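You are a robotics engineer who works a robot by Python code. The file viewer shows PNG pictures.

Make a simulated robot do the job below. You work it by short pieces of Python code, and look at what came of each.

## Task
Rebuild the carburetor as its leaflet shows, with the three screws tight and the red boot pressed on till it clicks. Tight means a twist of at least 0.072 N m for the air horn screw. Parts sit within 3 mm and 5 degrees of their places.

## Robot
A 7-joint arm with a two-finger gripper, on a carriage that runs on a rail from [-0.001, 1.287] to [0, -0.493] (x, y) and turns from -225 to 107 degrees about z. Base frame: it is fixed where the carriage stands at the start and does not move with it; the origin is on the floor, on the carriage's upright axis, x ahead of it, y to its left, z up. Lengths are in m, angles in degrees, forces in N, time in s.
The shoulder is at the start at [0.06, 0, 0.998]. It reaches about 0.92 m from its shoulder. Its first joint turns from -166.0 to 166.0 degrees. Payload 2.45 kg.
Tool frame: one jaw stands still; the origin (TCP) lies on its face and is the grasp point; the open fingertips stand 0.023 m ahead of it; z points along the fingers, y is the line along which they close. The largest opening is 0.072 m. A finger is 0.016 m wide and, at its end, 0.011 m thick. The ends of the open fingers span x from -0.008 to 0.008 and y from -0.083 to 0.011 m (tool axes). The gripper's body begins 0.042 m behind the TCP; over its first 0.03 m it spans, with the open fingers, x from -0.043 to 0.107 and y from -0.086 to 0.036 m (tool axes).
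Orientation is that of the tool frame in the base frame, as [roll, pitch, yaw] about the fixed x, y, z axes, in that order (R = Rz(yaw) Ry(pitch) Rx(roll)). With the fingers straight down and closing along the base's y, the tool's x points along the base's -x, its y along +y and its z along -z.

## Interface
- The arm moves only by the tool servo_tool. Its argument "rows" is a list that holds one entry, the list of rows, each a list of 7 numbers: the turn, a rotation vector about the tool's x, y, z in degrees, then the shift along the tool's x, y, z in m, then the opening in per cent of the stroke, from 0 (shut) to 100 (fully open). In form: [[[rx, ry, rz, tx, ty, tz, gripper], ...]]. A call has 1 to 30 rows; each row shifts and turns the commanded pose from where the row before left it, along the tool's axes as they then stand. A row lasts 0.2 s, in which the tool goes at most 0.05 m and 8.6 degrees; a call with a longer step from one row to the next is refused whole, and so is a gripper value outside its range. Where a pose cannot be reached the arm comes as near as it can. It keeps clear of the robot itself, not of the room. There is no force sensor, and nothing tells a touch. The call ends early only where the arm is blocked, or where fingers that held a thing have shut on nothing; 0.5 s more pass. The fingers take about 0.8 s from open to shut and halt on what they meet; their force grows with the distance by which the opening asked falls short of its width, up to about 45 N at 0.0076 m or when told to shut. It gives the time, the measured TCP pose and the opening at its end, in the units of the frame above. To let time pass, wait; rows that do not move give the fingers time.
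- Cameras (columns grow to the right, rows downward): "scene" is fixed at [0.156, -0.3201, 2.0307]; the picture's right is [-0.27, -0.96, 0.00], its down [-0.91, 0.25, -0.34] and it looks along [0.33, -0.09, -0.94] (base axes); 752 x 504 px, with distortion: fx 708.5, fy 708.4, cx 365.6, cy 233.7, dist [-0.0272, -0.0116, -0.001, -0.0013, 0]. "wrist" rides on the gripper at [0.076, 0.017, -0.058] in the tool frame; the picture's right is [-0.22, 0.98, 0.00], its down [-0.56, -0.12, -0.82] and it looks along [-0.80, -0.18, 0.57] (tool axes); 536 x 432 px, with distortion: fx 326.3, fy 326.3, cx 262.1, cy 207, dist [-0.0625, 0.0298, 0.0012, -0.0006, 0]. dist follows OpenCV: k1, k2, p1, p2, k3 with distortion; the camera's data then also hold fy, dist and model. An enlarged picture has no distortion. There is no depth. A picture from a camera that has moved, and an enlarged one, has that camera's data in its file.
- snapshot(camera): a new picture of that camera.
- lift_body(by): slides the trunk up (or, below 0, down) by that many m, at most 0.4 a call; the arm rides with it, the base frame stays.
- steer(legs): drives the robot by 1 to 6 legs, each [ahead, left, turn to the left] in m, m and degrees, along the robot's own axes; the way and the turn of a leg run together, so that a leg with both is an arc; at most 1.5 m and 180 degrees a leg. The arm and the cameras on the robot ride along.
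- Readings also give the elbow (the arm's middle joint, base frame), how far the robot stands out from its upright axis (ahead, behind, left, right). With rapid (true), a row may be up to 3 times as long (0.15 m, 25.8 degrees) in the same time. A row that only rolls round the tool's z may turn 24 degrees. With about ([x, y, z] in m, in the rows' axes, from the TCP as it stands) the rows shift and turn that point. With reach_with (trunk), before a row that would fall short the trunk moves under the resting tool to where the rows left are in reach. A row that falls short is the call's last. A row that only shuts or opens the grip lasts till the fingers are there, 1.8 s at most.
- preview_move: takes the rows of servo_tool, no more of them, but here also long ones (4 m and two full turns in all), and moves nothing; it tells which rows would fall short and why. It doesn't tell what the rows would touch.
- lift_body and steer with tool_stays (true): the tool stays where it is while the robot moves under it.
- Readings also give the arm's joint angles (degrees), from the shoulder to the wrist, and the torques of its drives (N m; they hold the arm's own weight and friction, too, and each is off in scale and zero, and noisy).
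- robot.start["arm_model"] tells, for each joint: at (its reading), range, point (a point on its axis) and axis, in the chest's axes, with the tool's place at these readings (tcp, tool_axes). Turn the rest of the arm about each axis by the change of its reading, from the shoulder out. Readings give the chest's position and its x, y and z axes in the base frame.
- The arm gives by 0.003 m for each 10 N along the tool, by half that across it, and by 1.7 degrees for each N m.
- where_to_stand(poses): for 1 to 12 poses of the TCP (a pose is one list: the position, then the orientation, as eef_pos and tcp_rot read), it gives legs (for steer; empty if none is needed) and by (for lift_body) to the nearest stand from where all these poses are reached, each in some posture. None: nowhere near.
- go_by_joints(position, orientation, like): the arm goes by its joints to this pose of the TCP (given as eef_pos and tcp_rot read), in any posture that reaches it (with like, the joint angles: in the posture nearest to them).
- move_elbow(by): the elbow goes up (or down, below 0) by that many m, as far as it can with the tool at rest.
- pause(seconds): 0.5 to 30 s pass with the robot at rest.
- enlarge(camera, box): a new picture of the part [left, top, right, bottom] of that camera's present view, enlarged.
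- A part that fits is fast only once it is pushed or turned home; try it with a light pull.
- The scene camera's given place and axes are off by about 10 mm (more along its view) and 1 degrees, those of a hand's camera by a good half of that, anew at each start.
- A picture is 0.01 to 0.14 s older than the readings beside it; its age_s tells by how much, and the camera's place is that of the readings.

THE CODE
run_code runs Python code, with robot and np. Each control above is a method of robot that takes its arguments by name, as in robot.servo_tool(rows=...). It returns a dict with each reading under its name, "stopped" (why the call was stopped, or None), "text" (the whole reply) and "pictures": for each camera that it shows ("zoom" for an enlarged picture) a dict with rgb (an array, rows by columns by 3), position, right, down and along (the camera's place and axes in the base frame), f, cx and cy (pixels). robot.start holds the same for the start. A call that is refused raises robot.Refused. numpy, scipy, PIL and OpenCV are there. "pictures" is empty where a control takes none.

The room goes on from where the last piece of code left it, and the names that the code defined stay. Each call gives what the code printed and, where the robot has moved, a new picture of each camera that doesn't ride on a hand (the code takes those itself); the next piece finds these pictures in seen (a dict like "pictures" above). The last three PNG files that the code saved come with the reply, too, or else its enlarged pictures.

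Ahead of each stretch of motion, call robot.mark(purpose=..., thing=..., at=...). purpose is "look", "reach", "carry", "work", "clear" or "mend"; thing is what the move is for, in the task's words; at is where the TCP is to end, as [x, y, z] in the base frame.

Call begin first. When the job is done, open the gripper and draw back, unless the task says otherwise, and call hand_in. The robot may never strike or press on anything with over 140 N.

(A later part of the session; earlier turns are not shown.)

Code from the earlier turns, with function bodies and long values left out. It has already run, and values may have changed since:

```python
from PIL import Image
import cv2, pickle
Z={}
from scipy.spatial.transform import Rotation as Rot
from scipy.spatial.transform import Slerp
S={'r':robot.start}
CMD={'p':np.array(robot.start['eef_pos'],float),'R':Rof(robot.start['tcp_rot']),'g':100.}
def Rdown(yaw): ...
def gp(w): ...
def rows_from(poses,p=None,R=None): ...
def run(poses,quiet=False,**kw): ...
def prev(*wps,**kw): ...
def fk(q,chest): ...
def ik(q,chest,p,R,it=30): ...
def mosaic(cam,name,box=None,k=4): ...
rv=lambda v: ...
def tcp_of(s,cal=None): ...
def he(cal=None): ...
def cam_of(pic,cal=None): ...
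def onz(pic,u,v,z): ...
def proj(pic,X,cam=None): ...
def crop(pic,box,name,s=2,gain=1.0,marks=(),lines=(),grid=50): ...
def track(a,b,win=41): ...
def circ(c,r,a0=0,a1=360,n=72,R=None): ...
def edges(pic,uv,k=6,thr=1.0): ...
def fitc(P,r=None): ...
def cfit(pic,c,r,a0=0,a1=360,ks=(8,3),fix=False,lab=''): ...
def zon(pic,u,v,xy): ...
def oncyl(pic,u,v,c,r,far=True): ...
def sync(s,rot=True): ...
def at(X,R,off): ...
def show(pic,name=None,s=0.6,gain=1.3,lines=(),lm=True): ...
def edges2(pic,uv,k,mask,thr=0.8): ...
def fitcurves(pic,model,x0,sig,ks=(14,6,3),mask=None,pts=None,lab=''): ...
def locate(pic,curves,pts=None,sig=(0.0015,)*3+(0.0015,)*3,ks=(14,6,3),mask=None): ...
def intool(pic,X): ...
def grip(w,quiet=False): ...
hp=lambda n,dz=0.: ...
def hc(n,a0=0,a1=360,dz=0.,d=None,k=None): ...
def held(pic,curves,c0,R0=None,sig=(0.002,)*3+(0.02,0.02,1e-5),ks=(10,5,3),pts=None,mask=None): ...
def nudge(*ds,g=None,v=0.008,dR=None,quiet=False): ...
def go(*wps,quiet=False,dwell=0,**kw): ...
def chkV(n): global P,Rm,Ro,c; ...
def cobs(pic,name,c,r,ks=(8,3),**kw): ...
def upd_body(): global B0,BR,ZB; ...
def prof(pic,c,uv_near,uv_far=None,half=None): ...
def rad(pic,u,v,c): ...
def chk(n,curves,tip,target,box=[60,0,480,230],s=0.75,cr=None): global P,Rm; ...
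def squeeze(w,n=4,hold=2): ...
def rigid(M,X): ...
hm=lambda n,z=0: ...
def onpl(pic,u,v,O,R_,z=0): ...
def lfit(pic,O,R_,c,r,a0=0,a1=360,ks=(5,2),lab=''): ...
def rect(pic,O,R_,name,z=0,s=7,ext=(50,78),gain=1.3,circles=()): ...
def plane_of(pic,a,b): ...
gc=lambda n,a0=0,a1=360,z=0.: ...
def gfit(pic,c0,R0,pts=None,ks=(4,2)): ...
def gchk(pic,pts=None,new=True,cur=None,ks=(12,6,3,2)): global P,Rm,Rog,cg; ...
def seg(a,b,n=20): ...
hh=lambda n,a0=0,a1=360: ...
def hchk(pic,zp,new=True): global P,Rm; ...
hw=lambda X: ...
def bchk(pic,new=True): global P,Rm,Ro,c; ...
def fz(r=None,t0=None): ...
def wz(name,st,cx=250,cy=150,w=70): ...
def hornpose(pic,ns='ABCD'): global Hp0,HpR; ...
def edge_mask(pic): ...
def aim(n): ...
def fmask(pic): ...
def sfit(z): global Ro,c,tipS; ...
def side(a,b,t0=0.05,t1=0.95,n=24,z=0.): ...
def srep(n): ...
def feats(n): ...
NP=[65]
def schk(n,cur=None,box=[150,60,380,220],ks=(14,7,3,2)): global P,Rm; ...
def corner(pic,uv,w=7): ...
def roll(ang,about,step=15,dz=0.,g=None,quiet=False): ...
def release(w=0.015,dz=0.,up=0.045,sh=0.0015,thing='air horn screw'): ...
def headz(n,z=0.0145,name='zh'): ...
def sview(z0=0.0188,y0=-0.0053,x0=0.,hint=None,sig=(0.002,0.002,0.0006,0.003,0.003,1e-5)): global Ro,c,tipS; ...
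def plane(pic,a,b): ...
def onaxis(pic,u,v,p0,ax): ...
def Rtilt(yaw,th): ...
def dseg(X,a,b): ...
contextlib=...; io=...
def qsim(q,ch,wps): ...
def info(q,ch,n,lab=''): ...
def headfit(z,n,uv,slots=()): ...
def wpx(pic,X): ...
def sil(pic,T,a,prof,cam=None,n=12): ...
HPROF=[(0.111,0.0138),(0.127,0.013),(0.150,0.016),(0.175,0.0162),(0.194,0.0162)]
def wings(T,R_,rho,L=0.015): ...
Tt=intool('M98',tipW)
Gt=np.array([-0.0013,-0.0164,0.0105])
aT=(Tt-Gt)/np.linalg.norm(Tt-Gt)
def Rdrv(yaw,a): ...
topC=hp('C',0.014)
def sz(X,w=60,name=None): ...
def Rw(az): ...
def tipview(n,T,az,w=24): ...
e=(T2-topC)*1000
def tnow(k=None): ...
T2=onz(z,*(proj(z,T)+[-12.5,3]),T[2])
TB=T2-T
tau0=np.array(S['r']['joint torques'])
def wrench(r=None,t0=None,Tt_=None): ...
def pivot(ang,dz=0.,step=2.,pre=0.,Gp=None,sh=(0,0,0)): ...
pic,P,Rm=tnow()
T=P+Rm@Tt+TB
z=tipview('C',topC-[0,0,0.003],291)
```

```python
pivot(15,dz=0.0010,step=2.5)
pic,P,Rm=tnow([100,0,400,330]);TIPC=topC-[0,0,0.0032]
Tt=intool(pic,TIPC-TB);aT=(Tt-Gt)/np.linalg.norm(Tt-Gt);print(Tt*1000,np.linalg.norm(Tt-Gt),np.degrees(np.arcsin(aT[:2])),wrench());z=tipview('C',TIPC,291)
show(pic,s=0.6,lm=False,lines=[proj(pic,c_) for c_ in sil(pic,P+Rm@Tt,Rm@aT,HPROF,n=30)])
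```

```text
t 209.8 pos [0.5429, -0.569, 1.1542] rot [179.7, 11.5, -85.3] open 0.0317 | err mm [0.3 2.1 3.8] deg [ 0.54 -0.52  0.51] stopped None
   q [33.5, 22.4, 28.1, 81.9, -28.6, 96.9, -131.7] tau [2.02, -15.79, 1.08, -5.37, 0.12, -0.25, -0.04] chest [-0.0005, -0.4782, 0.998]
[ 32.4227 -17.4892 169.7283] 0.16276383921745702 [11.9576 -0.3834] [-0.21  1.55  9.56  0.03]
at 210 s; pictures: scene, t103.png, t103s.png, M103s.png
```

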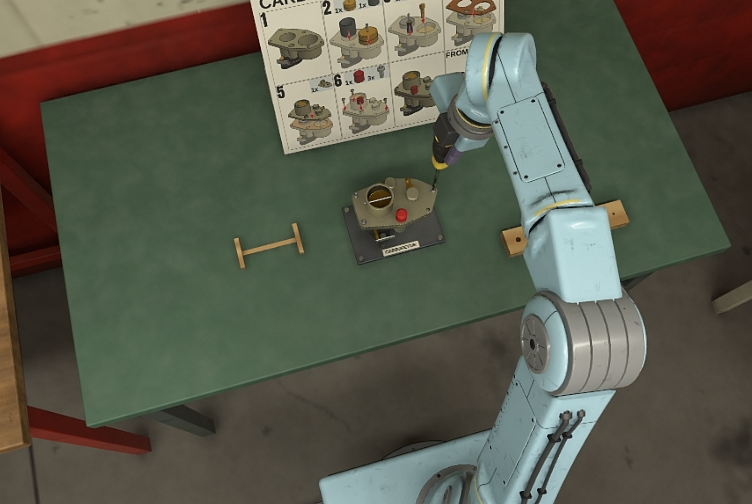

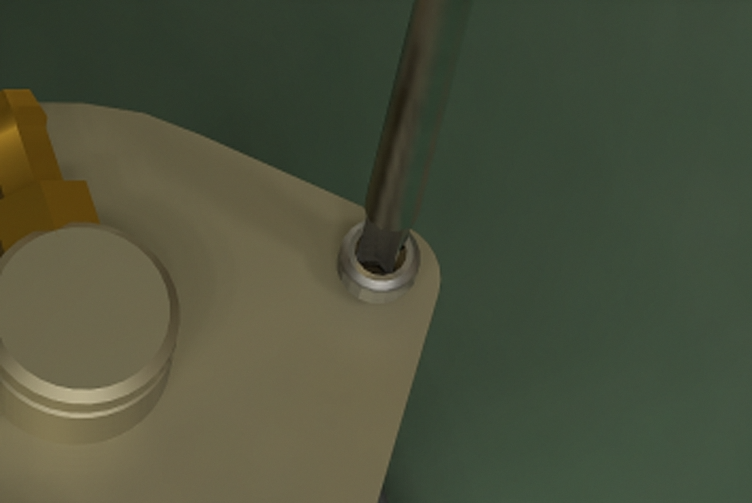

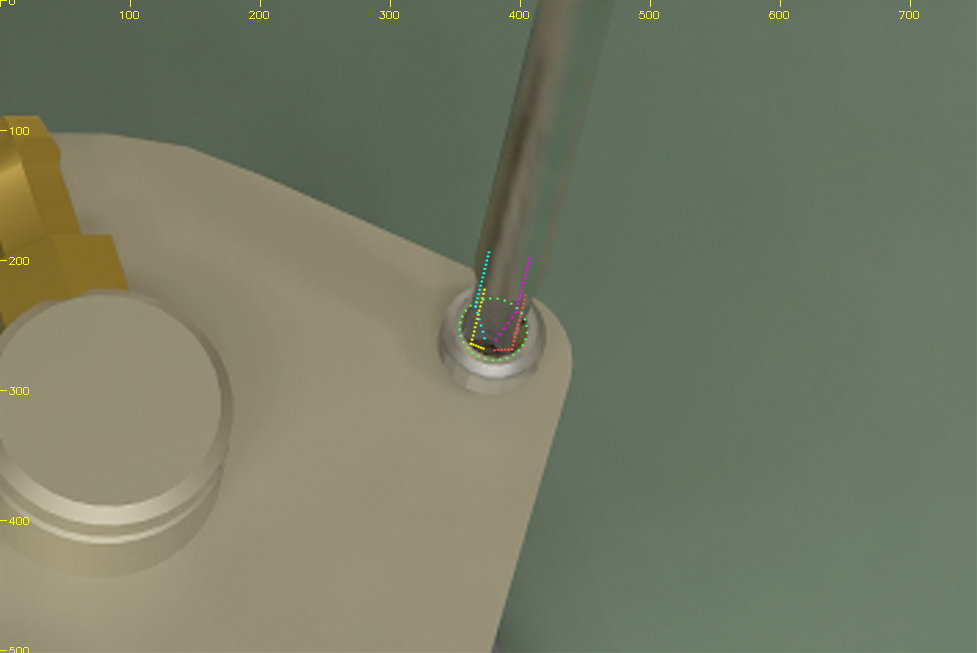

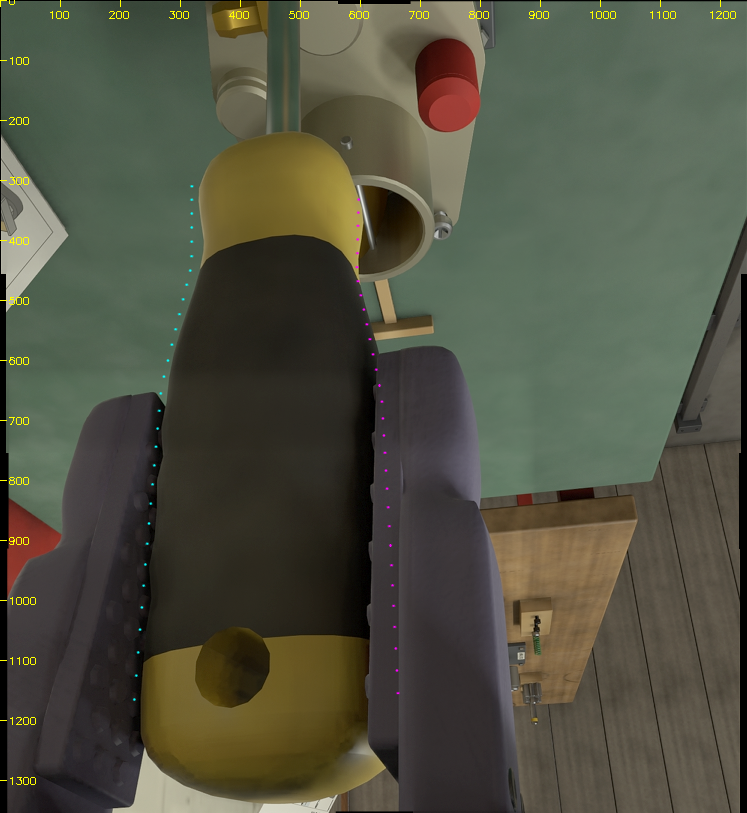

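```python
yw=274.0
Rf=Rdown(yw);pf=at(TIPC-[0.0006,0.0015,0.001],Rf,[-0.0118,-0.016,0.1700]);print(pf,CMD['p'])
n=7;sl=Slerp([0,1],Rot.from_matrix([CMD['R'],Rf]));G0=CMD['p']+CMD['R']@Gt;G1=pf+Rf@Gt;print((G1-G0)*1000)
run([(G0+(G1-G0)*s-sl(s).as_matrix()@Gt,sl(s).as_matrix(),CMD['g']) for s in np.linspace(0,1,n+1)[1:]])
pic,P,Rm=tnow([100,0,400,330])
Tt=intool(pic,TIPC);aT=(Tt-Gt)/np.linalg.norm(Tt-Gt);print(Tt*1000,np.linalg.norm(Tt-Gt),np.degrees(np.arcsin(aT[:2])),wrench());z=tipview('C',TIPC,274)
show(pic,s=0.6,lm=False,lines=[proj(pic,c_) for c_ in sil(pic,P+Rm@Tt,Rm@aT,HPROF,n=30)])
wz('y%d'%NP[0],pic,240,22,54)
```

```text
[ 0.5443 -0.5794  1.1506] [ 0.5426 -0.5711  1.1504]
[  2.0641 -10.2586  -0.0022]
t 211.7 pos [0.5448, -0.579, 1.1534] rot [-179.6, 0.8, -85.4] open 0.0317 | err mm [0.5 0.4 2.8] deg [ 0.83 -0.34  0.6 ] stopped None
   q [30.0, 20.6, 26.0, 83.7, -35.7, 92.6, -126.5] tau [1.1, -14.94, 0.86, -5.92, -0.23, -0.51, 0.12] chest [-0.0006, -0.4782, 0.998]
[ -9.8285 -15.7017 171.8917] 0.16161837576600388 [-3.0248  0.2476] [-1.48  2.9  10.36  0.14]
at 212 s; pictures: scene, t104s.png, M104s.png, y104.png
```

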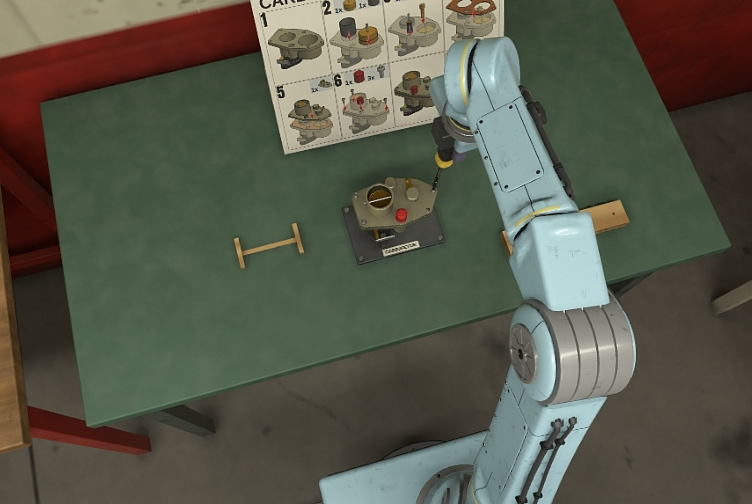

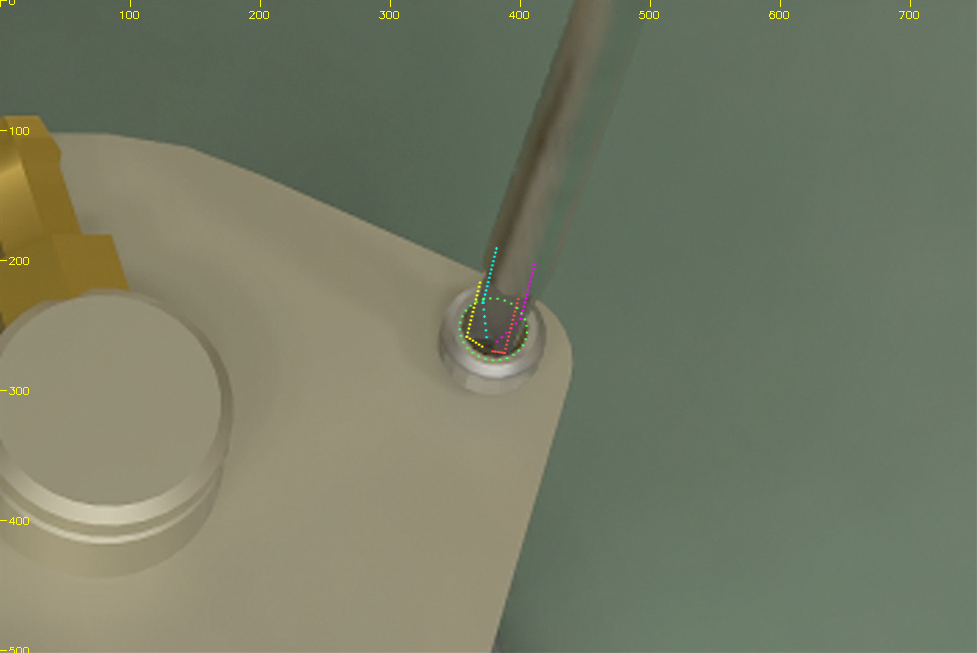

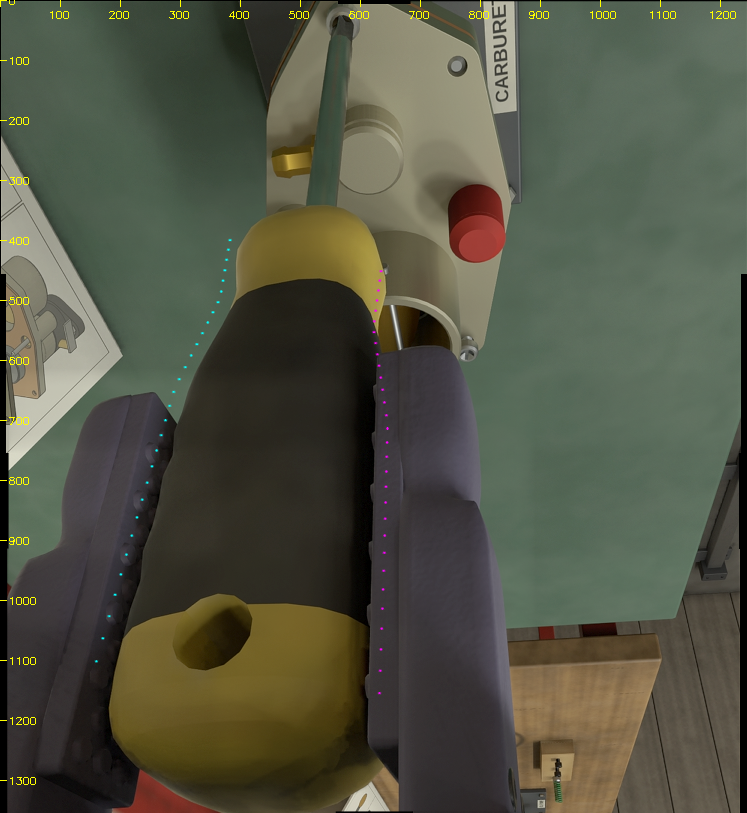

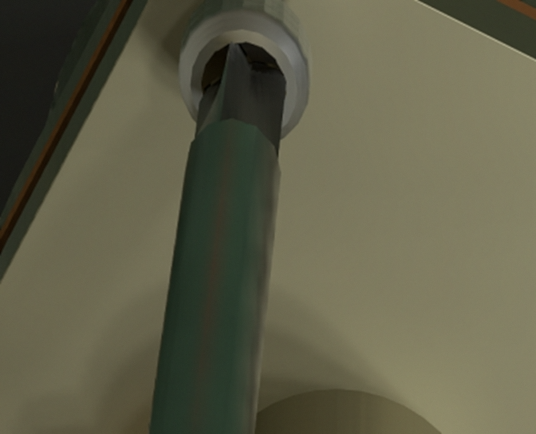

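```python
def dmask(pic):
    m=np.zeros(Z[pic]['rgb'].shape[:2],np.uint8)
    for prof in ([(-0.004,0.0055),(0.005,0.0055),(0.012,0.004),(0.1,0.004)],[(0.092,0.010),(0.1,0.016),(0.15,0.0185),(0.2,0.0185)]):
        a,b=sil(pic,Tt,aT,prof,cam=he(),n=20);cv2.fillPoly(m,[np.vstack([proj(pic,a,he()),proj(pic,b,he())[::-1]]).round().astype(np.int32)],1)
    cv2.fillPoly(m,[proj(pic,circ(Tt-aT*0.107,0.0155),he()).round().astype(np.int32)],1)
    return m
cur=[hw(side('C','D',0.15,0.95)[0]),hw(side('F','C',0.05,0.85)[0]),hw(hh('D')),hw(side('D','P',0.05,0.8)[0]),hw(side('P','A',0.15,0.8)[0]),hw(side('J','F',0.3,0.9)[0])]
print(fmask(pic).dtype)
P,Rm=locate(pic,cur,ks=(14,7,3,2),sig=(0.001,0.001,0.001)+(0.002,)*3,mask=dmask(pic).astype(fmask(pic).dtype))
print(intool(pic,topC)*1000)
wz('y%d'%NP[0],pic,238,9,22)
z='y%d'%NP[0];show(z,s=1.4,gain=2,lm=False,lines=[proj(z,circ(topC,0.0029)),proj(z,circ(topC-[0,0,0.0014],0.00455))])
print(onaxis(pic,392,430,TIPC,Rm@aT),onaxis(pic,641,450,TIPC,Rm@aT),onaxis(pic,182,1170,TIPC,Rm@aT))
```

```text
uint8
locate fit [(19, 0.05), (24, 0.52), (24, 0.27), (24, 0.2), (23, 0.26), (17, 0.25)] sd [0.32 0.32 0.29 1.83 1.83 1.11]
  TCP [ 544.74 -578.4  1153.46] [-179.56    0.88  -85.51] vs reading [0.56 0.42 0.3 ] [-0.02 -0.03 -0.12] vs cmd [0.42 0.96 2.9 ]
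[ -9.5979 -15.0339 168.9864]
(np.float64(-0.1164187256324236), np.float64(-0.012519709434458829)) (np.float64(-0.11188323139577072), np.float64(0.013946013510971805)) (np.float64(-0.19875352024435927), np.float64(-0.014134152548236106))
at 212 s; pictures: y104.png, y104s.png
```

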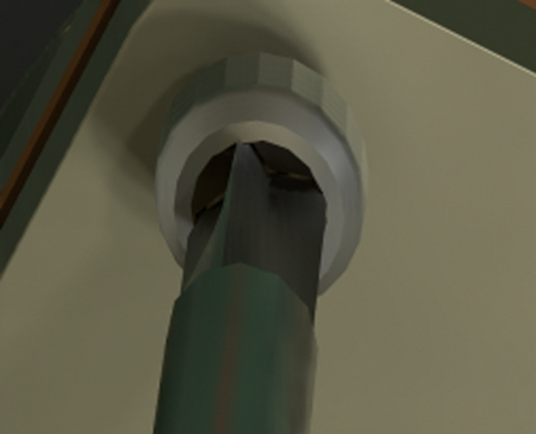

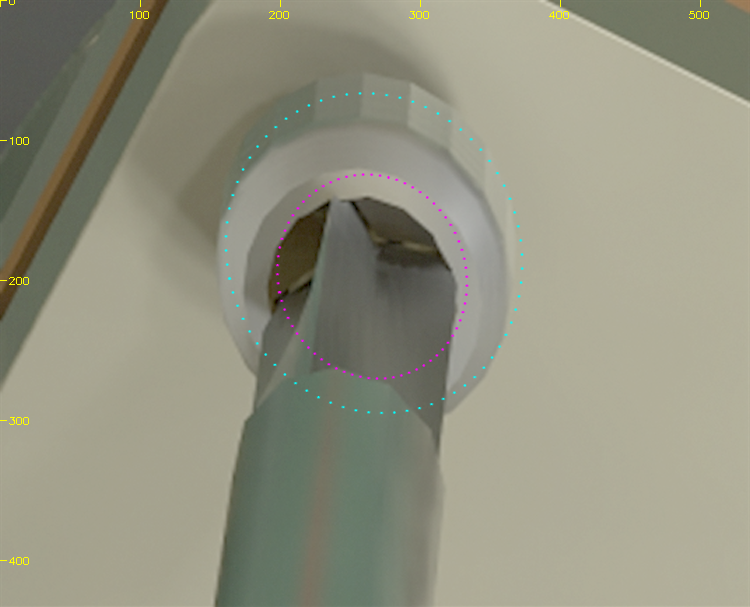

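```python
Tt=np.array([-0.0104,-0.0153,0.172]);Gt=np.array([-0.003,-0.0156,0.0105]);aT=(Tt-Gt)/np.linalg.norm(Tt-Gt)
p=CMD['p']+[0,0.0018,0.0003];run([(CMD['p'],CMD['R'],gp(0.0255)),(p,CMD['R'],gp(0.0255))]);print(wrench())
def dview(n,loc=True,w=26,sc=True):
    global pic,P,Rm
    NP[0]+=1;pic='M%d'%NP[0];mosaic('wrist',pic,[120,0,370,170])
    if loc:
        cur=[hw(side(a,b,0.12,0.88)[0]) for a,b in ['AB','BJ','JF','FC','CD','DP','PA']]+[hw(hh('D'))]
        m=dmask(pic)
        for nm,r_,h_ in [('V',0.0245,34),('P',0.011,23),('F',0.0125,14),('J',0.0105,14)]:
            cv2.fillConvexPoly(m,cv2.convexHull(proj(pic,np.vstack([hw(circ(hm(nm),r_)),hw(circ(hm(nm,h_),r_))])).round().astype(np.int32)),1)
        cv2.fillConvexPoly(m,cv2.convexHull(proj(pic,np.vstack([hw(circ([0.022,-0.028,zz],0.009)) for zz in(0,0.018)])).round().astype(np.int32)),1)
        m[:12]=1
        P,Rm=locate(pic,cur,ks=(14,7,3,2),sig=(0.001,0.001,0.0008)+(0.0015,)*3,mask=m)
    else: P,Rm=tcp_of(pic)
    print('  tip - screw axis/flange',np.round((P+Rm@Tt-hp(n))*1000,2),'cmd',np.round((CMD['p']+CMD['R']@Tt-hp(n))*1000,2),'wrench',wrench())
    z='y%d'%NP[0];wz(z,pic,238,w*0.403,w)
    a=np.clip(255*(Z[z]['rgb']/255.)**(1/1.8),0,255).astype(np.uint8)
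    if sc:
        t=sz(hp(n,0.02),50,'t%d'%NP[0]);u,v=proj(t,hp(n,0.016));b=crop(t,[u-108,v-108,u+108,v+108],'tmp',2,1.6,grid=0)
        a=np.hstack([a[:430],b[:430]]);os.remove(t+'.png');os.remove('tmp.png')
    os.remove(z+'.png');Image.fromarray(a).save('d%d.png'%NP[0])
import os
dview('C')
roll(90,Tt,step=12,dz=0.0002)
dview('C')
```

```text
t 213.0 pos [0.5452, -0.5781, 1.1531] rot [-179.5, 0.3, -85.6] open 0.0313 | err mm [ 0.9 -0.5  2.2] deg [ 0.34 -0.48  0.4 ] stopped None
   q [29.6, 20.5, 25.9, 83.8, -36.2, 92.4, -125.7] tau [1.0, -15.52, 0.96, -6.83, 0.05, -0.35, 0.1] chest [-0.0005, -0.4782, 0.998]
[-1.31  2.36  8.11  0.15]
locate fit [0, 0, (11, 0.22), (23, 0.53), (18, 0.04), (24, 0.2), (13, 0.55), (24, 0.23)] sd [0.26 0.27 0.32 1.43 1.43 1.1 ]
  TCP [ 545.08 -577.16 1153.6 ] [-179.61    0.24  -85.7 ] vs reading [-0.52  0.96  0.13] [ 0.    0.01 -0.11] vs cmd [0.76 0.4  2.74]
  tip - screw axis/flange [ 0.62  0.13 10.99] cmd [-1.2  -1.15  8.1 ] wrench [-1.31  2.36  8.11  0.15]
Traceback (most recent call last):
  File "code161", line 24, in <module>
    roll(90,Tt,step=12,dz=0.0002)
    ~~~~^^^^^^^^^^^^^^^^^^^^^^^^^
  File "code106", line 6, in roll
    r=robot.servo_tool(rows=[rows[i:i+30]],about=[float(a) for a in about])
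Refused: row 2 steps farther than a row can; nothing moved
at 213 s; pictures: scene, d105.png
```

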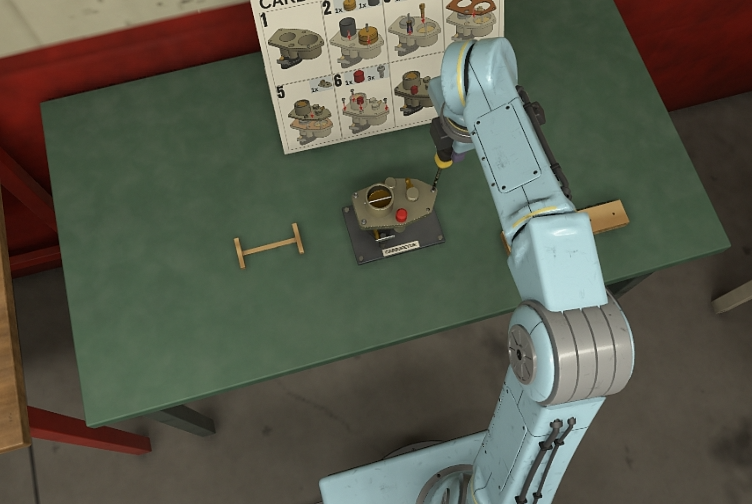

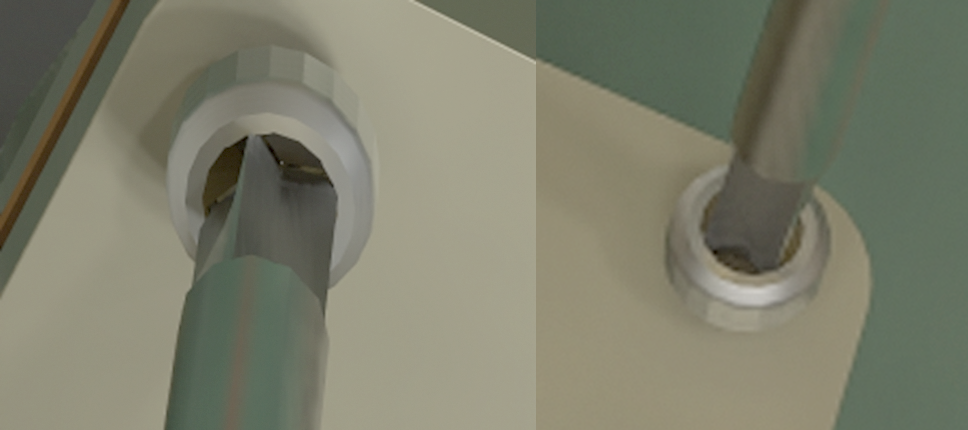

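```python
D=dict(n='C',yaw=274.0,off=CMD['p']+CMD['R']@Tt-hp('C'))
def dpose(n,yaw,off):
    R_=Rdrv(yaw,aT);return (hp(n)+off-R_@Tt,R_,CMD['g'])
def turn(ang,d=(0,0,0),step=8.4,pitch=0.0008,rapid=False,quiet=False):
    n=max(1,int(np.ceil(abs(ang)/step)));w=np.ones(n+1);w[0]=w[-1]=0.5
    if n==1: w=np.ones(1)
    s=np.cumsum(w)/w.sum();d=np.array(d)/1000.-[0,0,pitch*ang/360]
    ps=[dpose(D['n'],D['yaw']-ang*k,D['off']+d*k) for k in s]
    r=run(ps,quiet=quiet,**({'rapid':True} if rapid else {}));D['yaw']-=ang;D['off']=D['off']+d;return r
n=12;w=np.ones(n);w[0]=w[-1]=0.5;s=np.cumsum(w)/w.sum();ps=[]
for k in s:
    a=np.array([0,0,1.])*(1-k)+aT*k;R_=Rdrv(274-90*k,a);ps.append((hp('C')+D['off']+np.array([0.0003,0,-0.0001])*k-R_@Tt,R_,CMD['g']))
run(ps);D['yaw']=184.;D['off']=D['off']+[0.0003,0,-0.0001]
dview('C')
```

```text
t 215.8 pos [0.5571, -0.5501, 1.1533] rot [179.8, -2.4, -175.7] open 0.0313 | err mm [1.5 0.6 2.3] deg [ 0.32 -0.2   0.29] stopped None
   q [14.5, 21.6, 9.9, 80.2, -33.5, 97.2, -38.7] tau [0.46, -15.93, -0.18, -6.62, -0.23, -0.52, 0.15] chest [-0.0005, -0.4782, 0.998]
locate fit [0, (4, 0.37), (9, 0.27), (18, 0.47), 0, 0, 0, 0] sd [0.46 0.34 0.73 1.43 1.45 1.48]
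  TCP [ 556.39 -550.23 1153.15] [ 179.82   -2.44 -175.77] vs reading [0.14 0.1  0.17] [ 0.01 -0.   -0.  ] vs cmd [0.83 0.49 2.12]
  tip - screw axis/flange [ 0.49  0.27 10.06] cmd [-0.9  -1.15  8.  ] wrench [-0.85  3.8   7.75  0.22]
at 216 s; pictures: scene, d106.png
```

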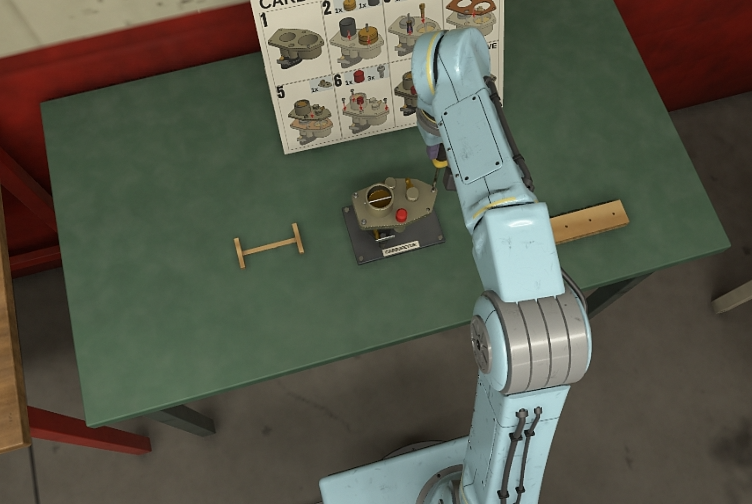

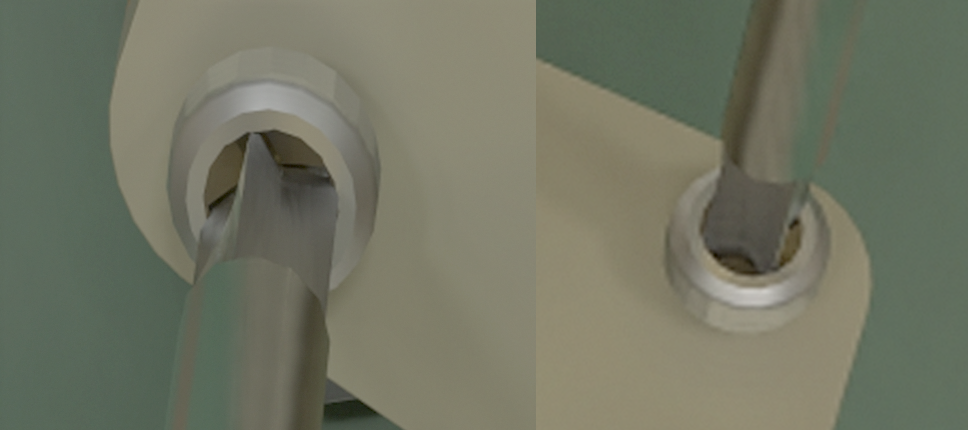

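```python
HX={'C':np.array([0.0006,0.0005,0]),'A':np.array([0.0007,0.0004,0]),'B':np.array([0.0008,0.0003,0])}
def hz(n,t=None,h0=0.014,viz=False):
    t=t or 't%d'%NP[0];o=cam_of(t)[0];az=np.degrees(np.arctan2(*(o-hp(n))[1::-1]));s=np.array([-np.sin(np.radians(az)),np.cos(np.radians(az)),0])
    def mdl(x):
        c_=hp(n,h0+x[0])+HX[n]+s*x[1]
        return [proj(t,circ(c_,0.00288,az-60,az+60,n=24)),proj(t,circ(c_-[0,0,0.004],0.0045,az-70,az+70,n=30))]
    with contextlib.redirect_stdout(io.StringIO()) as f: x=fitcurves(t,mdl,np.zeros(2),(0.003,0.001),(5,3,2),None,None,'hz')
    print('  head',n,'top %.2f side %.2f'%((h0+x[0])*1000,x[1]*1000),f.getvalue().strip())
    if viz: u,v=proj(t,hp(n,0.016));crop(t,[u-108,v-108,u+108,v+108],'hz',3,1.6,grid=0,lines=mdl(x))
    return h0+x[0]
hz('C','t105');hz('C','t106')
prev(dpose('C',100,D['off']),dpose('C',30,D['off']),dpose('C',-40,D['off']),w=8.4,blend=0)
turn(112);dview('C');hz('C',viz=True)
```

```text
head C top 13.93 side 0.79 hz fit [(24, 0.25), (30, 0.27)] sd [0.08 0.05]
  head C top 13.74 side 0.80 hz fit [(24, 0.26), (29, 0.29)] sd [0.08 0.05]
29 rows: every row is in reach
t 219.1 pos [0.5764, -0.5678, 1.1533] rot [-179.9, -3.0, 72.3] open 0.0313 | err mm [1.6 0.8 2.5] deg [ 0.36 -0.12  0.3 ] stopped None
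   q [3.5, 23.6, -10.5, 77.1, -21.5, 95.3, 64.0] tau [0.64, -16.51, -0.59, -6.82, 0.32, -0.07, 0.07] chest [-0.0006, -0.4783, 0.9981]
locate fit [0, 0, 0, (2, 0.13), (22, 0.23), (2, 0.2), 0, (17, 0.3)] sd [0.35 0.3  0.63 1.45 1.44 1.44]
  TCP [ 575.44 -567.65 1152.97] [-179.92   -2.98   72.39] vs reading [-0.66  1.02 -0.01] [ 0.02  0.01 -0.02] vs cmd [0.65 0.91 2.19]
  tip - screw axis/flange [0.14 0.65 9.92] cmd [-0.9  -1.15  7.75] wrench [0.57 2.09 5.38 0.26]
  head C top 13.50 side 0.80 hz fit [(24, 0.26), (28, 0.28)] sd [0.08 0.05]
at 219 s; pictures: scene, d107.png, hz.png
```

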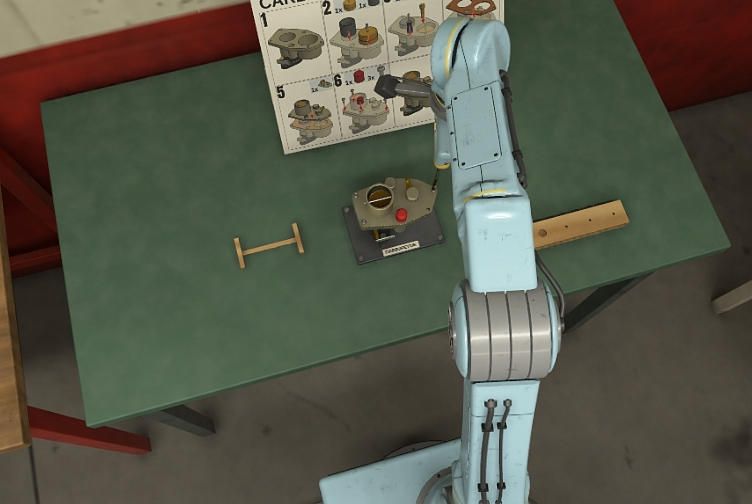

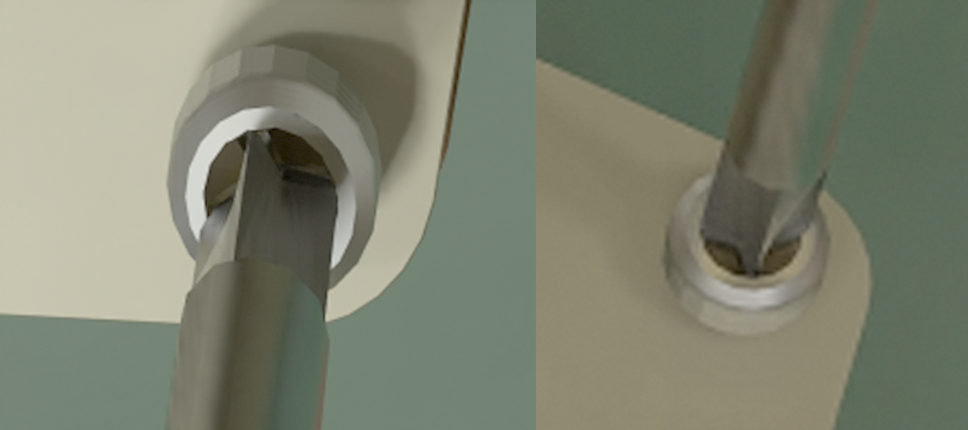

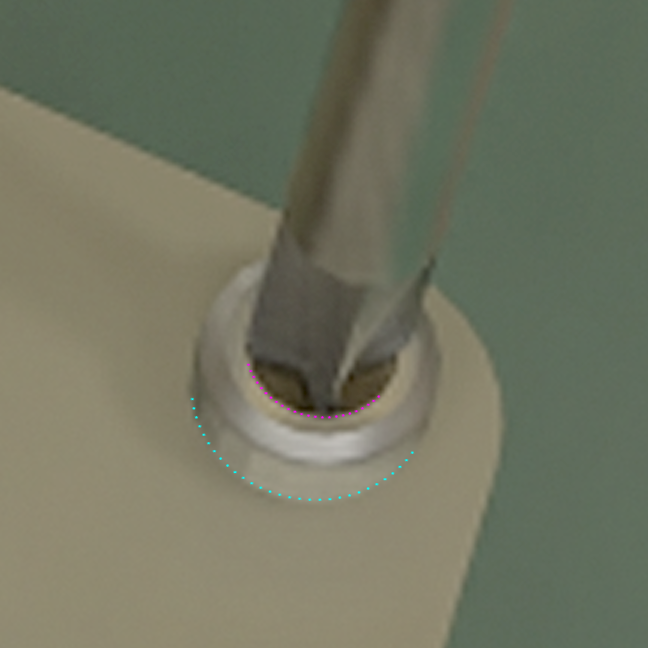

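```python
HX={k:np.zeros(3) for k in 'ABC'}
turn(107);dview('C');hz('C')
```

```text
t 222.3 pos [0.5535, -0.5801, 1.1532] rot [-179.2, -2.4, -35.0] open 0.0313 | err mm [1.2 0.3 2.7] deg [ 0.7  -0.21  0.03] stopped None
   q [-12.3, 21.8, -33.5, 83.5, -14.5, 90.3, 166.0] tau [0.27, -14.89, -1.84, -7.01, 0.17, -0.31, 0.09] chest [-0.0006, -0.4783, 0.9976]
locate fit [0, (17, 0.21), (24, 0.27), 0, (24, 0.01), (11, 0.0), 0, (24, 0.25)] sd [0.26 0.27 0.33 1.43 1.41 1.22]
  TCP [ 553.62 -580.92 1153.48] [-179.3    -2.43  -34.95] vs reading [ 0.39 -0.61  0.1 ] [-0.   -0.02 -0.03] vs cmd [ 1.36 -0.56  2.94]
  tip - screw axis/flange [ 0.99  0.09 10.63] cmd [-0.9  -1.15  7.51] wrench [-0.17  2.93  5.72  0.28]
  head C top 13.83 side 0.06 hz fit [(24, 0.25), (30, 0.25)] sd [0.08 0.05]
at 222 s; pictures: scene, d108.png
```

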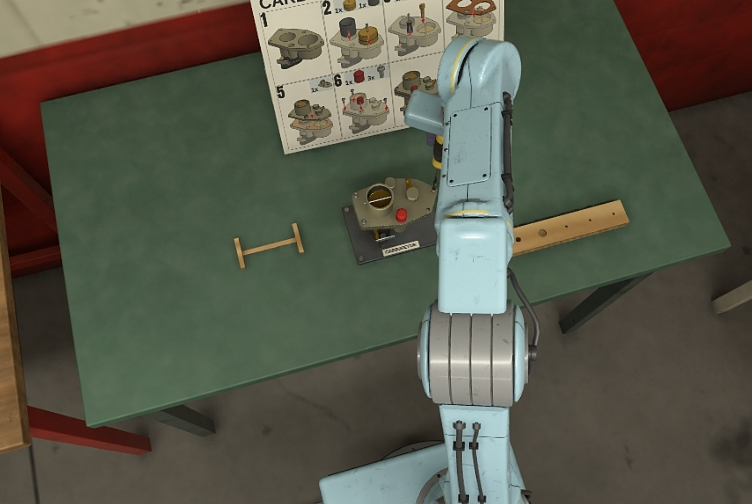

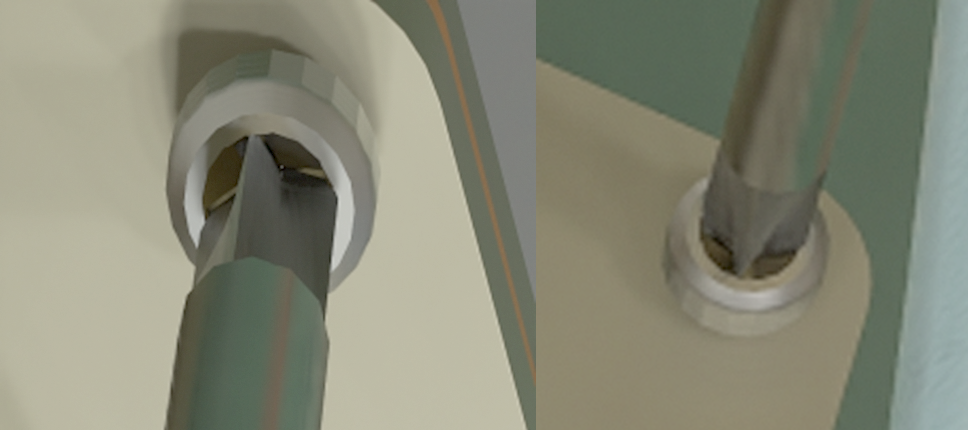

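```python
def back_rows(ang,up=0.009,step=18,d=(0,0,0)):
    n=int(np.ceil(ang/step));w=np.r_[0.3,0.7,np.ones(n-2),0.7,0.3];s=np.cumsum(w)/w.sum();u=np.array([0,0,up]);d=np.array(d)/1000.
    ps=[dpose(D['n'],D['yaw'],D['off']+u*0.45),dpose(D['n'],D['yaw'],D['off']+u)]
    return ps+[dpose(D['n'],D['yaw']+ang*k,D['off']+u+d*k) for k in s],D['off']+u+d
ps,_=back_rows(361)
print(S['r']['joints allow a turn about the tool\'s z of'])
print(robot.preview_move(rows=[rows_from(ps)])['text'])
q=np.array(S['r']['joint angles']);ch=np.array(S['r']['chest position'])
for i,(p_,R_,g_) in enumerate(ps):
    q,e=ik(q,ch,p_,R_)
    if i>16: print(np.round(q),e)
```

```text
[90.0, -360.0]
every row is in reach
[ 21.  20.  19.  82. -38.  97. -75.] 2.8310717483002434e-06
[ 24.  20.  21.  82. -39.  96. -91.] 2.354592581434123e-06
[  26.   20.   24.   83.  -39.   95. -107.] 1.7412245974520233e-06
[  29.   20.   27.   83.  -40.   94. -124.] 1.53882568524012e-06
[  31.   20.   30.   83.  -40.   93. -140.] 2.3459766242286984e-06
[  34.   21.   33.   83.  -41.   93. -157.] 3.6798530523778437e-06
[  35.   22.   35.   82.  -42.   93. -168.] 2.563948185271741e-06
[  38.   23.   39.   82.  -44.   93. -172.] 0.0014701768109686218
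at 222 s; pictures: scene
```

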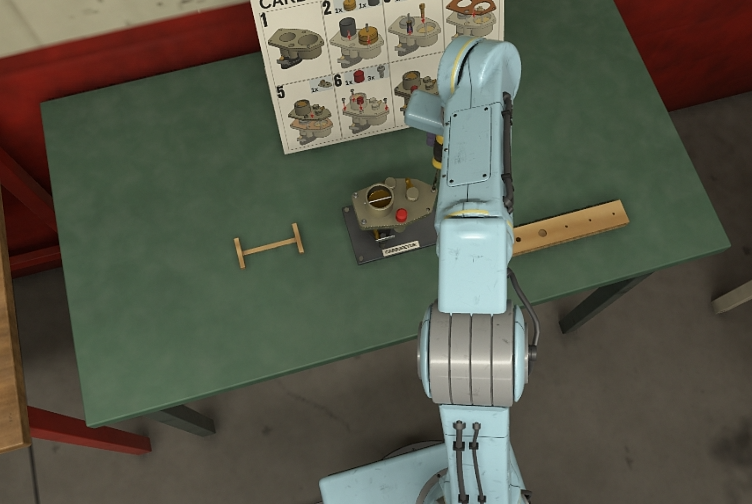

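```python
def back(ang=361,up=0.009,step=18,d=(0,0,0)):
    ps,off=back_rows(ang,up,step,d);r=run(ps,rapid=True);D['yaw']+=ang;D['off']=off;return r
back();dview('C')
```

```text
t 227.8 pos [0.553, -0.579, 1.1589] rot [-179.7, -2.8, -33.7] open 0.0313 | err mm [ 0.5  1.5 -0.6] deg [ 0.06 -0.25  0.31] stopped None
   q [37.6, 22.5, 38.8, 82.5, -43.1, 92.6, -172.5] tau [0.81, -17.95, 2.6, -7.78, 0.44, -0.31, 0.06] chest [-0.0003, -0.4784, 0.9972]
locate fit [0, (14, 0.18), (24, 0.3), 0, (24, 0.01), (12, 0.0), 0, (24, 0.26)] sd [0.27 0.28 0.34 1.43 1.41 1.22]
  TCP [ 553.57 -579.55 1160.16] [-179.72   -2.75  -33.83] vs reading [ 0.71 -0.68  0.49] [-0.01 -0.02 -0.03] vs cmd [1.06 0.93 0.62]
  tip - screw axis/flange [ 0.72  0.04 17.17] cmd [-0.9  -1.15 16.51] wrench [-1.63  1.11  4.15  0.11]
at 228 s; pictures: scene, d109.png
```

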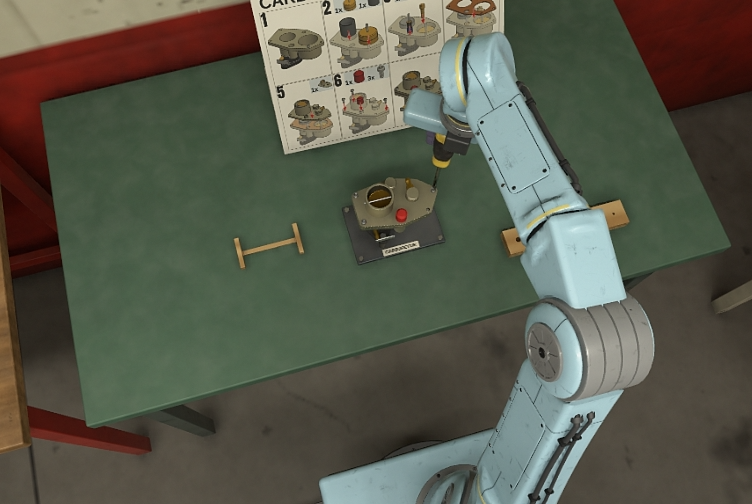

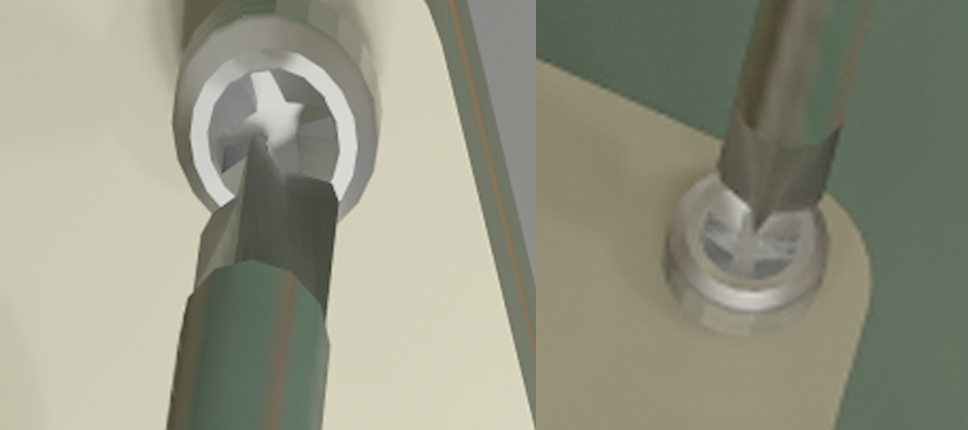

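```python
def cross_lines(c_,az,dep=0.0028):
    out=[]
    for k in range(4):
        R_=Rw(az+90*k)
        for sg in(1,-1): out.append(c_+seg([0.0028,sg*0.00062,0],[0.00062,sg*0.00062,-dep],7)@R_.T)
    return np.vstack(out)
def slotview(n,h,azs,dx=(0,0,0)):
    ims=[]
    for az in azs:
        row=[]
        for z,w in(('y%d'%NP[0],120),('t%d'%NP[0],50)):
            c_=hp(n,h)+(np.array(dx)/1000 if z[0]=='y' else 0);u,v=proj(z,c_);row.append(crop(z,[u-w,v-w,u+w,v+w],'tmp',200/w,1.7,grid=0,lines=[proj(z,cross_lines(c_,az)),proj(z,circ(c_,0.0029,n=24))])[:396,:396])
        ims.append(np.vstack(row))
    os.remove('tmp.png');Image.fromarray(np.hstack(ims)).save('slots.png')
slotview('C',0.0138,[326,335,344],dx=(0.4,0,0))
```

```text
at 228 s; pictures: slots.png
```

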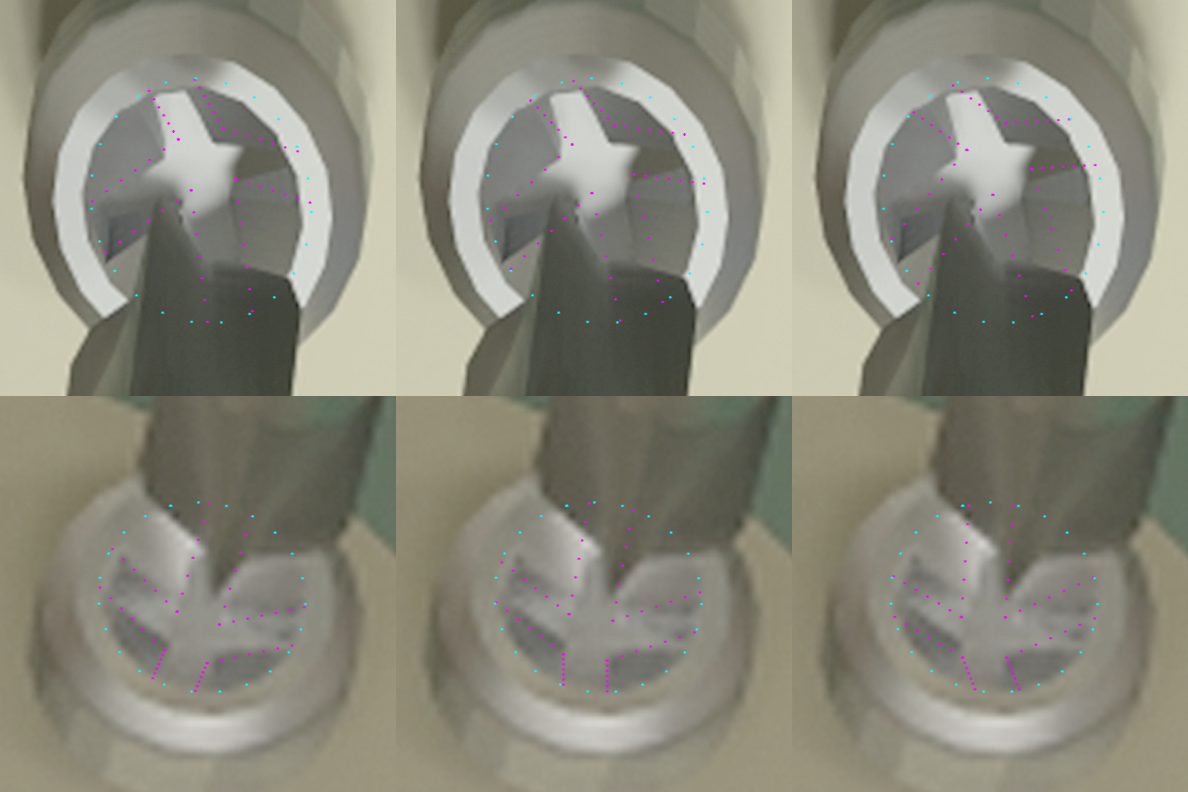

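```python
def seat(dn=0.009,d=(0,0,0)):
    d=np.array(d)/1000.;ps=[dpose(D['n'],D['yaw'],D['off']+d*min(1,k*2.5)-[0,0,dn*k]) for k in(0.3,0.6,0.85,1)]
    r=run(ps);D['off']=D['off']+d-[0,0,dn];return r
def mouth(z=None,ref=(-0.0102,-0.0153)):
    """where the screw's mouth is seen, as an offset in the tool frame at the seated depth"""
    z=z or 'y%d'%NP[0];cam=he();zz=Tt[2]-0.003
    mdl=lambda x:[proj(z,circ([ref[0]+x[0],ref[1]+x[1],zz],0.00288,-80,80,n=24),cam),proj(z,circ([ref[0]+x[0],ref[1]+x[1],zz],0.0036,-100,100,n=24),cam),proj(z,circ([ref[0]+x[0],ref[1]+x[1],zz+0.004],0.0045,-70,70,n=24),cam)]
    g=cv2.GaussianBlur(Z[z]['rgb'].astype(np.float32),(0,0),1.5);Gm=np.minimum(np.sqrt((cv2.Sobel(g,-1,1,0)**2+cv2.Sobel(g,-1,0,1)**2).sum(2)),40);best=(-1,)
    for dx in np.arange(-2,5,0.1):
        for dy in np.arange(-2.5,2.5,0.1):
            q=np.clip(np.vstack(mdl([dx/1000,dy/1000])).round().astype(int),0,[535,431]);s=Gm[q[:,1],q[:,0]].sum()
            if s>best[0]: best=(s,dx/1000,dy/1000)
    with contextlib.redirect_stdout(io.StringIO()) as f: x=fitcurves(z,mdl,best[1:],(0.001,0.001),(4,2),None,None,'')
    print('  mouth offset in tool',np.round(x*1000,2),f.getvalue().strip());return x*1000
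for k in(105,106,107,108,109): mouth('y%d'%k)
seat();dview('C');m=mouth()
if abs(m[0])<0.45 and abs(m[1])<0.4:
    turn(362,step=13,rapid=True);dview('C');mouth();hz('C',h0=0.013)
```

```text
mouth offset in tool [-0.6   0.09] fit [(22, 0.58), (21, 0.45), (16, 1.33)] sd [0.02 0.02]
  mouth offset in tool [-0.54  0.16] fit [(24, 0.39), (22, 1.14), (24, 0.78)] sd [0.02 0.02]
  mouth offset in tool [-0.44  0.18] fit [(24, 0.47), (20, 1.02), (16, 1.22)] sd [0.02 0.02]
  mouth offset in tool [-0.62  0.05] fit [(24, 0.38), (23, 0.66), (18, 0.88)] sd [0.02 0.02]
  mouth offset in tool [1.72 0.99] fit [(20, 0.71), (21, 0.89), (1, 1.84)] sd [0.02 0.02]
t 228.7 pos [0.5538, -0.5778, 1.1522] rot [-179.7, -2.8, -33.7] open 0.0313 | err mm [1.3 2.7 1.7] deg [ 0.06 -0.25  0.31] stopped None
   q [37.7, 22.6, 38.8, 83.5, -42.6, 91.1, -171.6] tau [1.17, -16.14, 2.71, -6.5, 0.52, -0.25, 0.13] chest [-0.0005, -0.4783, 0.9973]
locate fit [0, (13, 0.14), (24, 0.31), 0, (24, 0.03), (10, 0.24), 0, (24, 0.26)] sd [0.26 0.27 0.34 1.43 1.41 1.26]
  TCP [ 553.36 -579.56 1153.31] [-179.63   -2.83  -33.92] vs reading [ 0.19 -0.94  1.34] [-0.01  0.01 -0.04] vs cmd [0.85 0.92 2.76]
  tip - screw axis/flange [ 0.89  0.11 10.34] cmd [-0.9  -1.15  7.51] wrench [-1.81  0.78  8.04  0.18]
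  mouth offset in tool [-0.65  0.02] fit [(24, 0.48), (23, 0.98), (14, 0.81)] sd [0.02 0.02]
at 229 s; pictures: scene, d110.png
```

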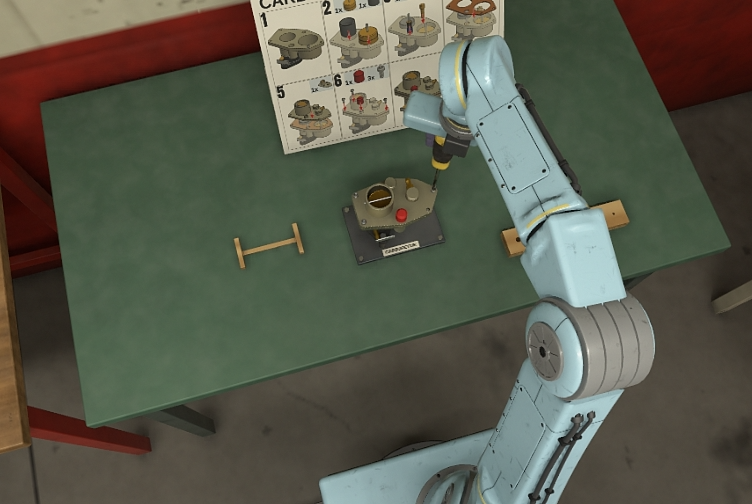

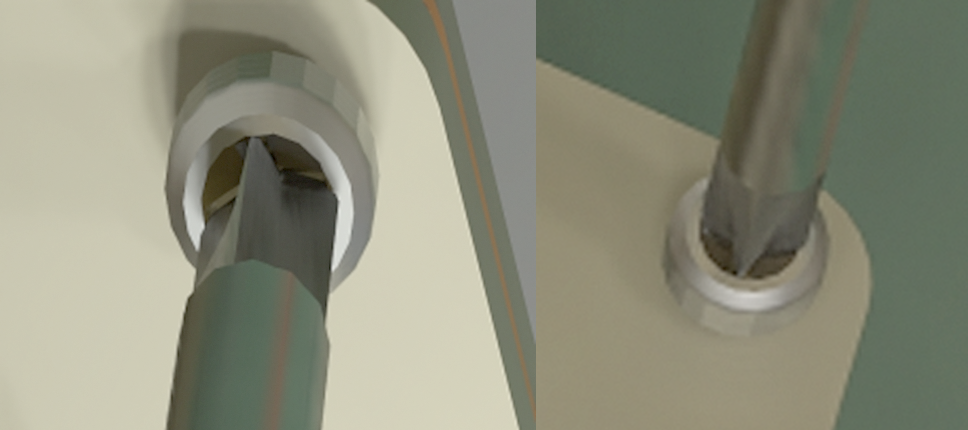

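```python
Tt=np.array([-0.0109,-0.0152,0.172]);D['off']=D['off']+[-0.0002,0.0003,0]
_m=mouth
mouth=lambda z=None:_m(z,ref=(-0.0108,-0.0152))
turn(362,step=13,rapid=True);dview('C');mouth();hz('C',h0=0.013)
```

```text
t 235.1 pos [0.5506, -0.5804, 1.1534] rot [-179.2, -3.0, -35.7] open 0.0313 | err mm [-1.7 -0.2  3.6] deg [ 0.34 -0.71  0.34] stopped None
   q [-10.2, 20.9, -29.9, 84.3, -15.7, 88.8, 168.9] tau [0.94, -15.89, -1.67, -6.72, 0.49, -0.18, 0.11] chest [-0.0006, -0.4782, 0.998]
locate fit [0, (18, 0.02), (18, 0.26), 0, (24, 0.01), (11, 0.02), 0, (24, 0.25)] sd [0.27 0.27 0.34 1.43 1.41 1.23]
  TCP [ 551.93 -580.06 1152.46] [-179.22   -2.98  -35.86] vs reading [ 1.27 -0.07 -0.18] [-0.   -0.03 -0.  ] vs cmd [-0.34  0.1   2.7 ]
  tip - screw axis/flange [0.58 0.29 9.59] cmd [-1.1  -0.85  6.71] wrench [-0.31  2.3   5.42  0.32]
  mouth offset in tool [-0.16  0.01] fit [(23, 0.49), (23, 0.62), (11, 0.87)] sd [0.02 0.02]
  head C top 13.08 side 0.05 hz fit [(24, 0.23), (28, 0.28)] sd [0.08 0.05]
at 235 s; pictures: scene, d111.png
```

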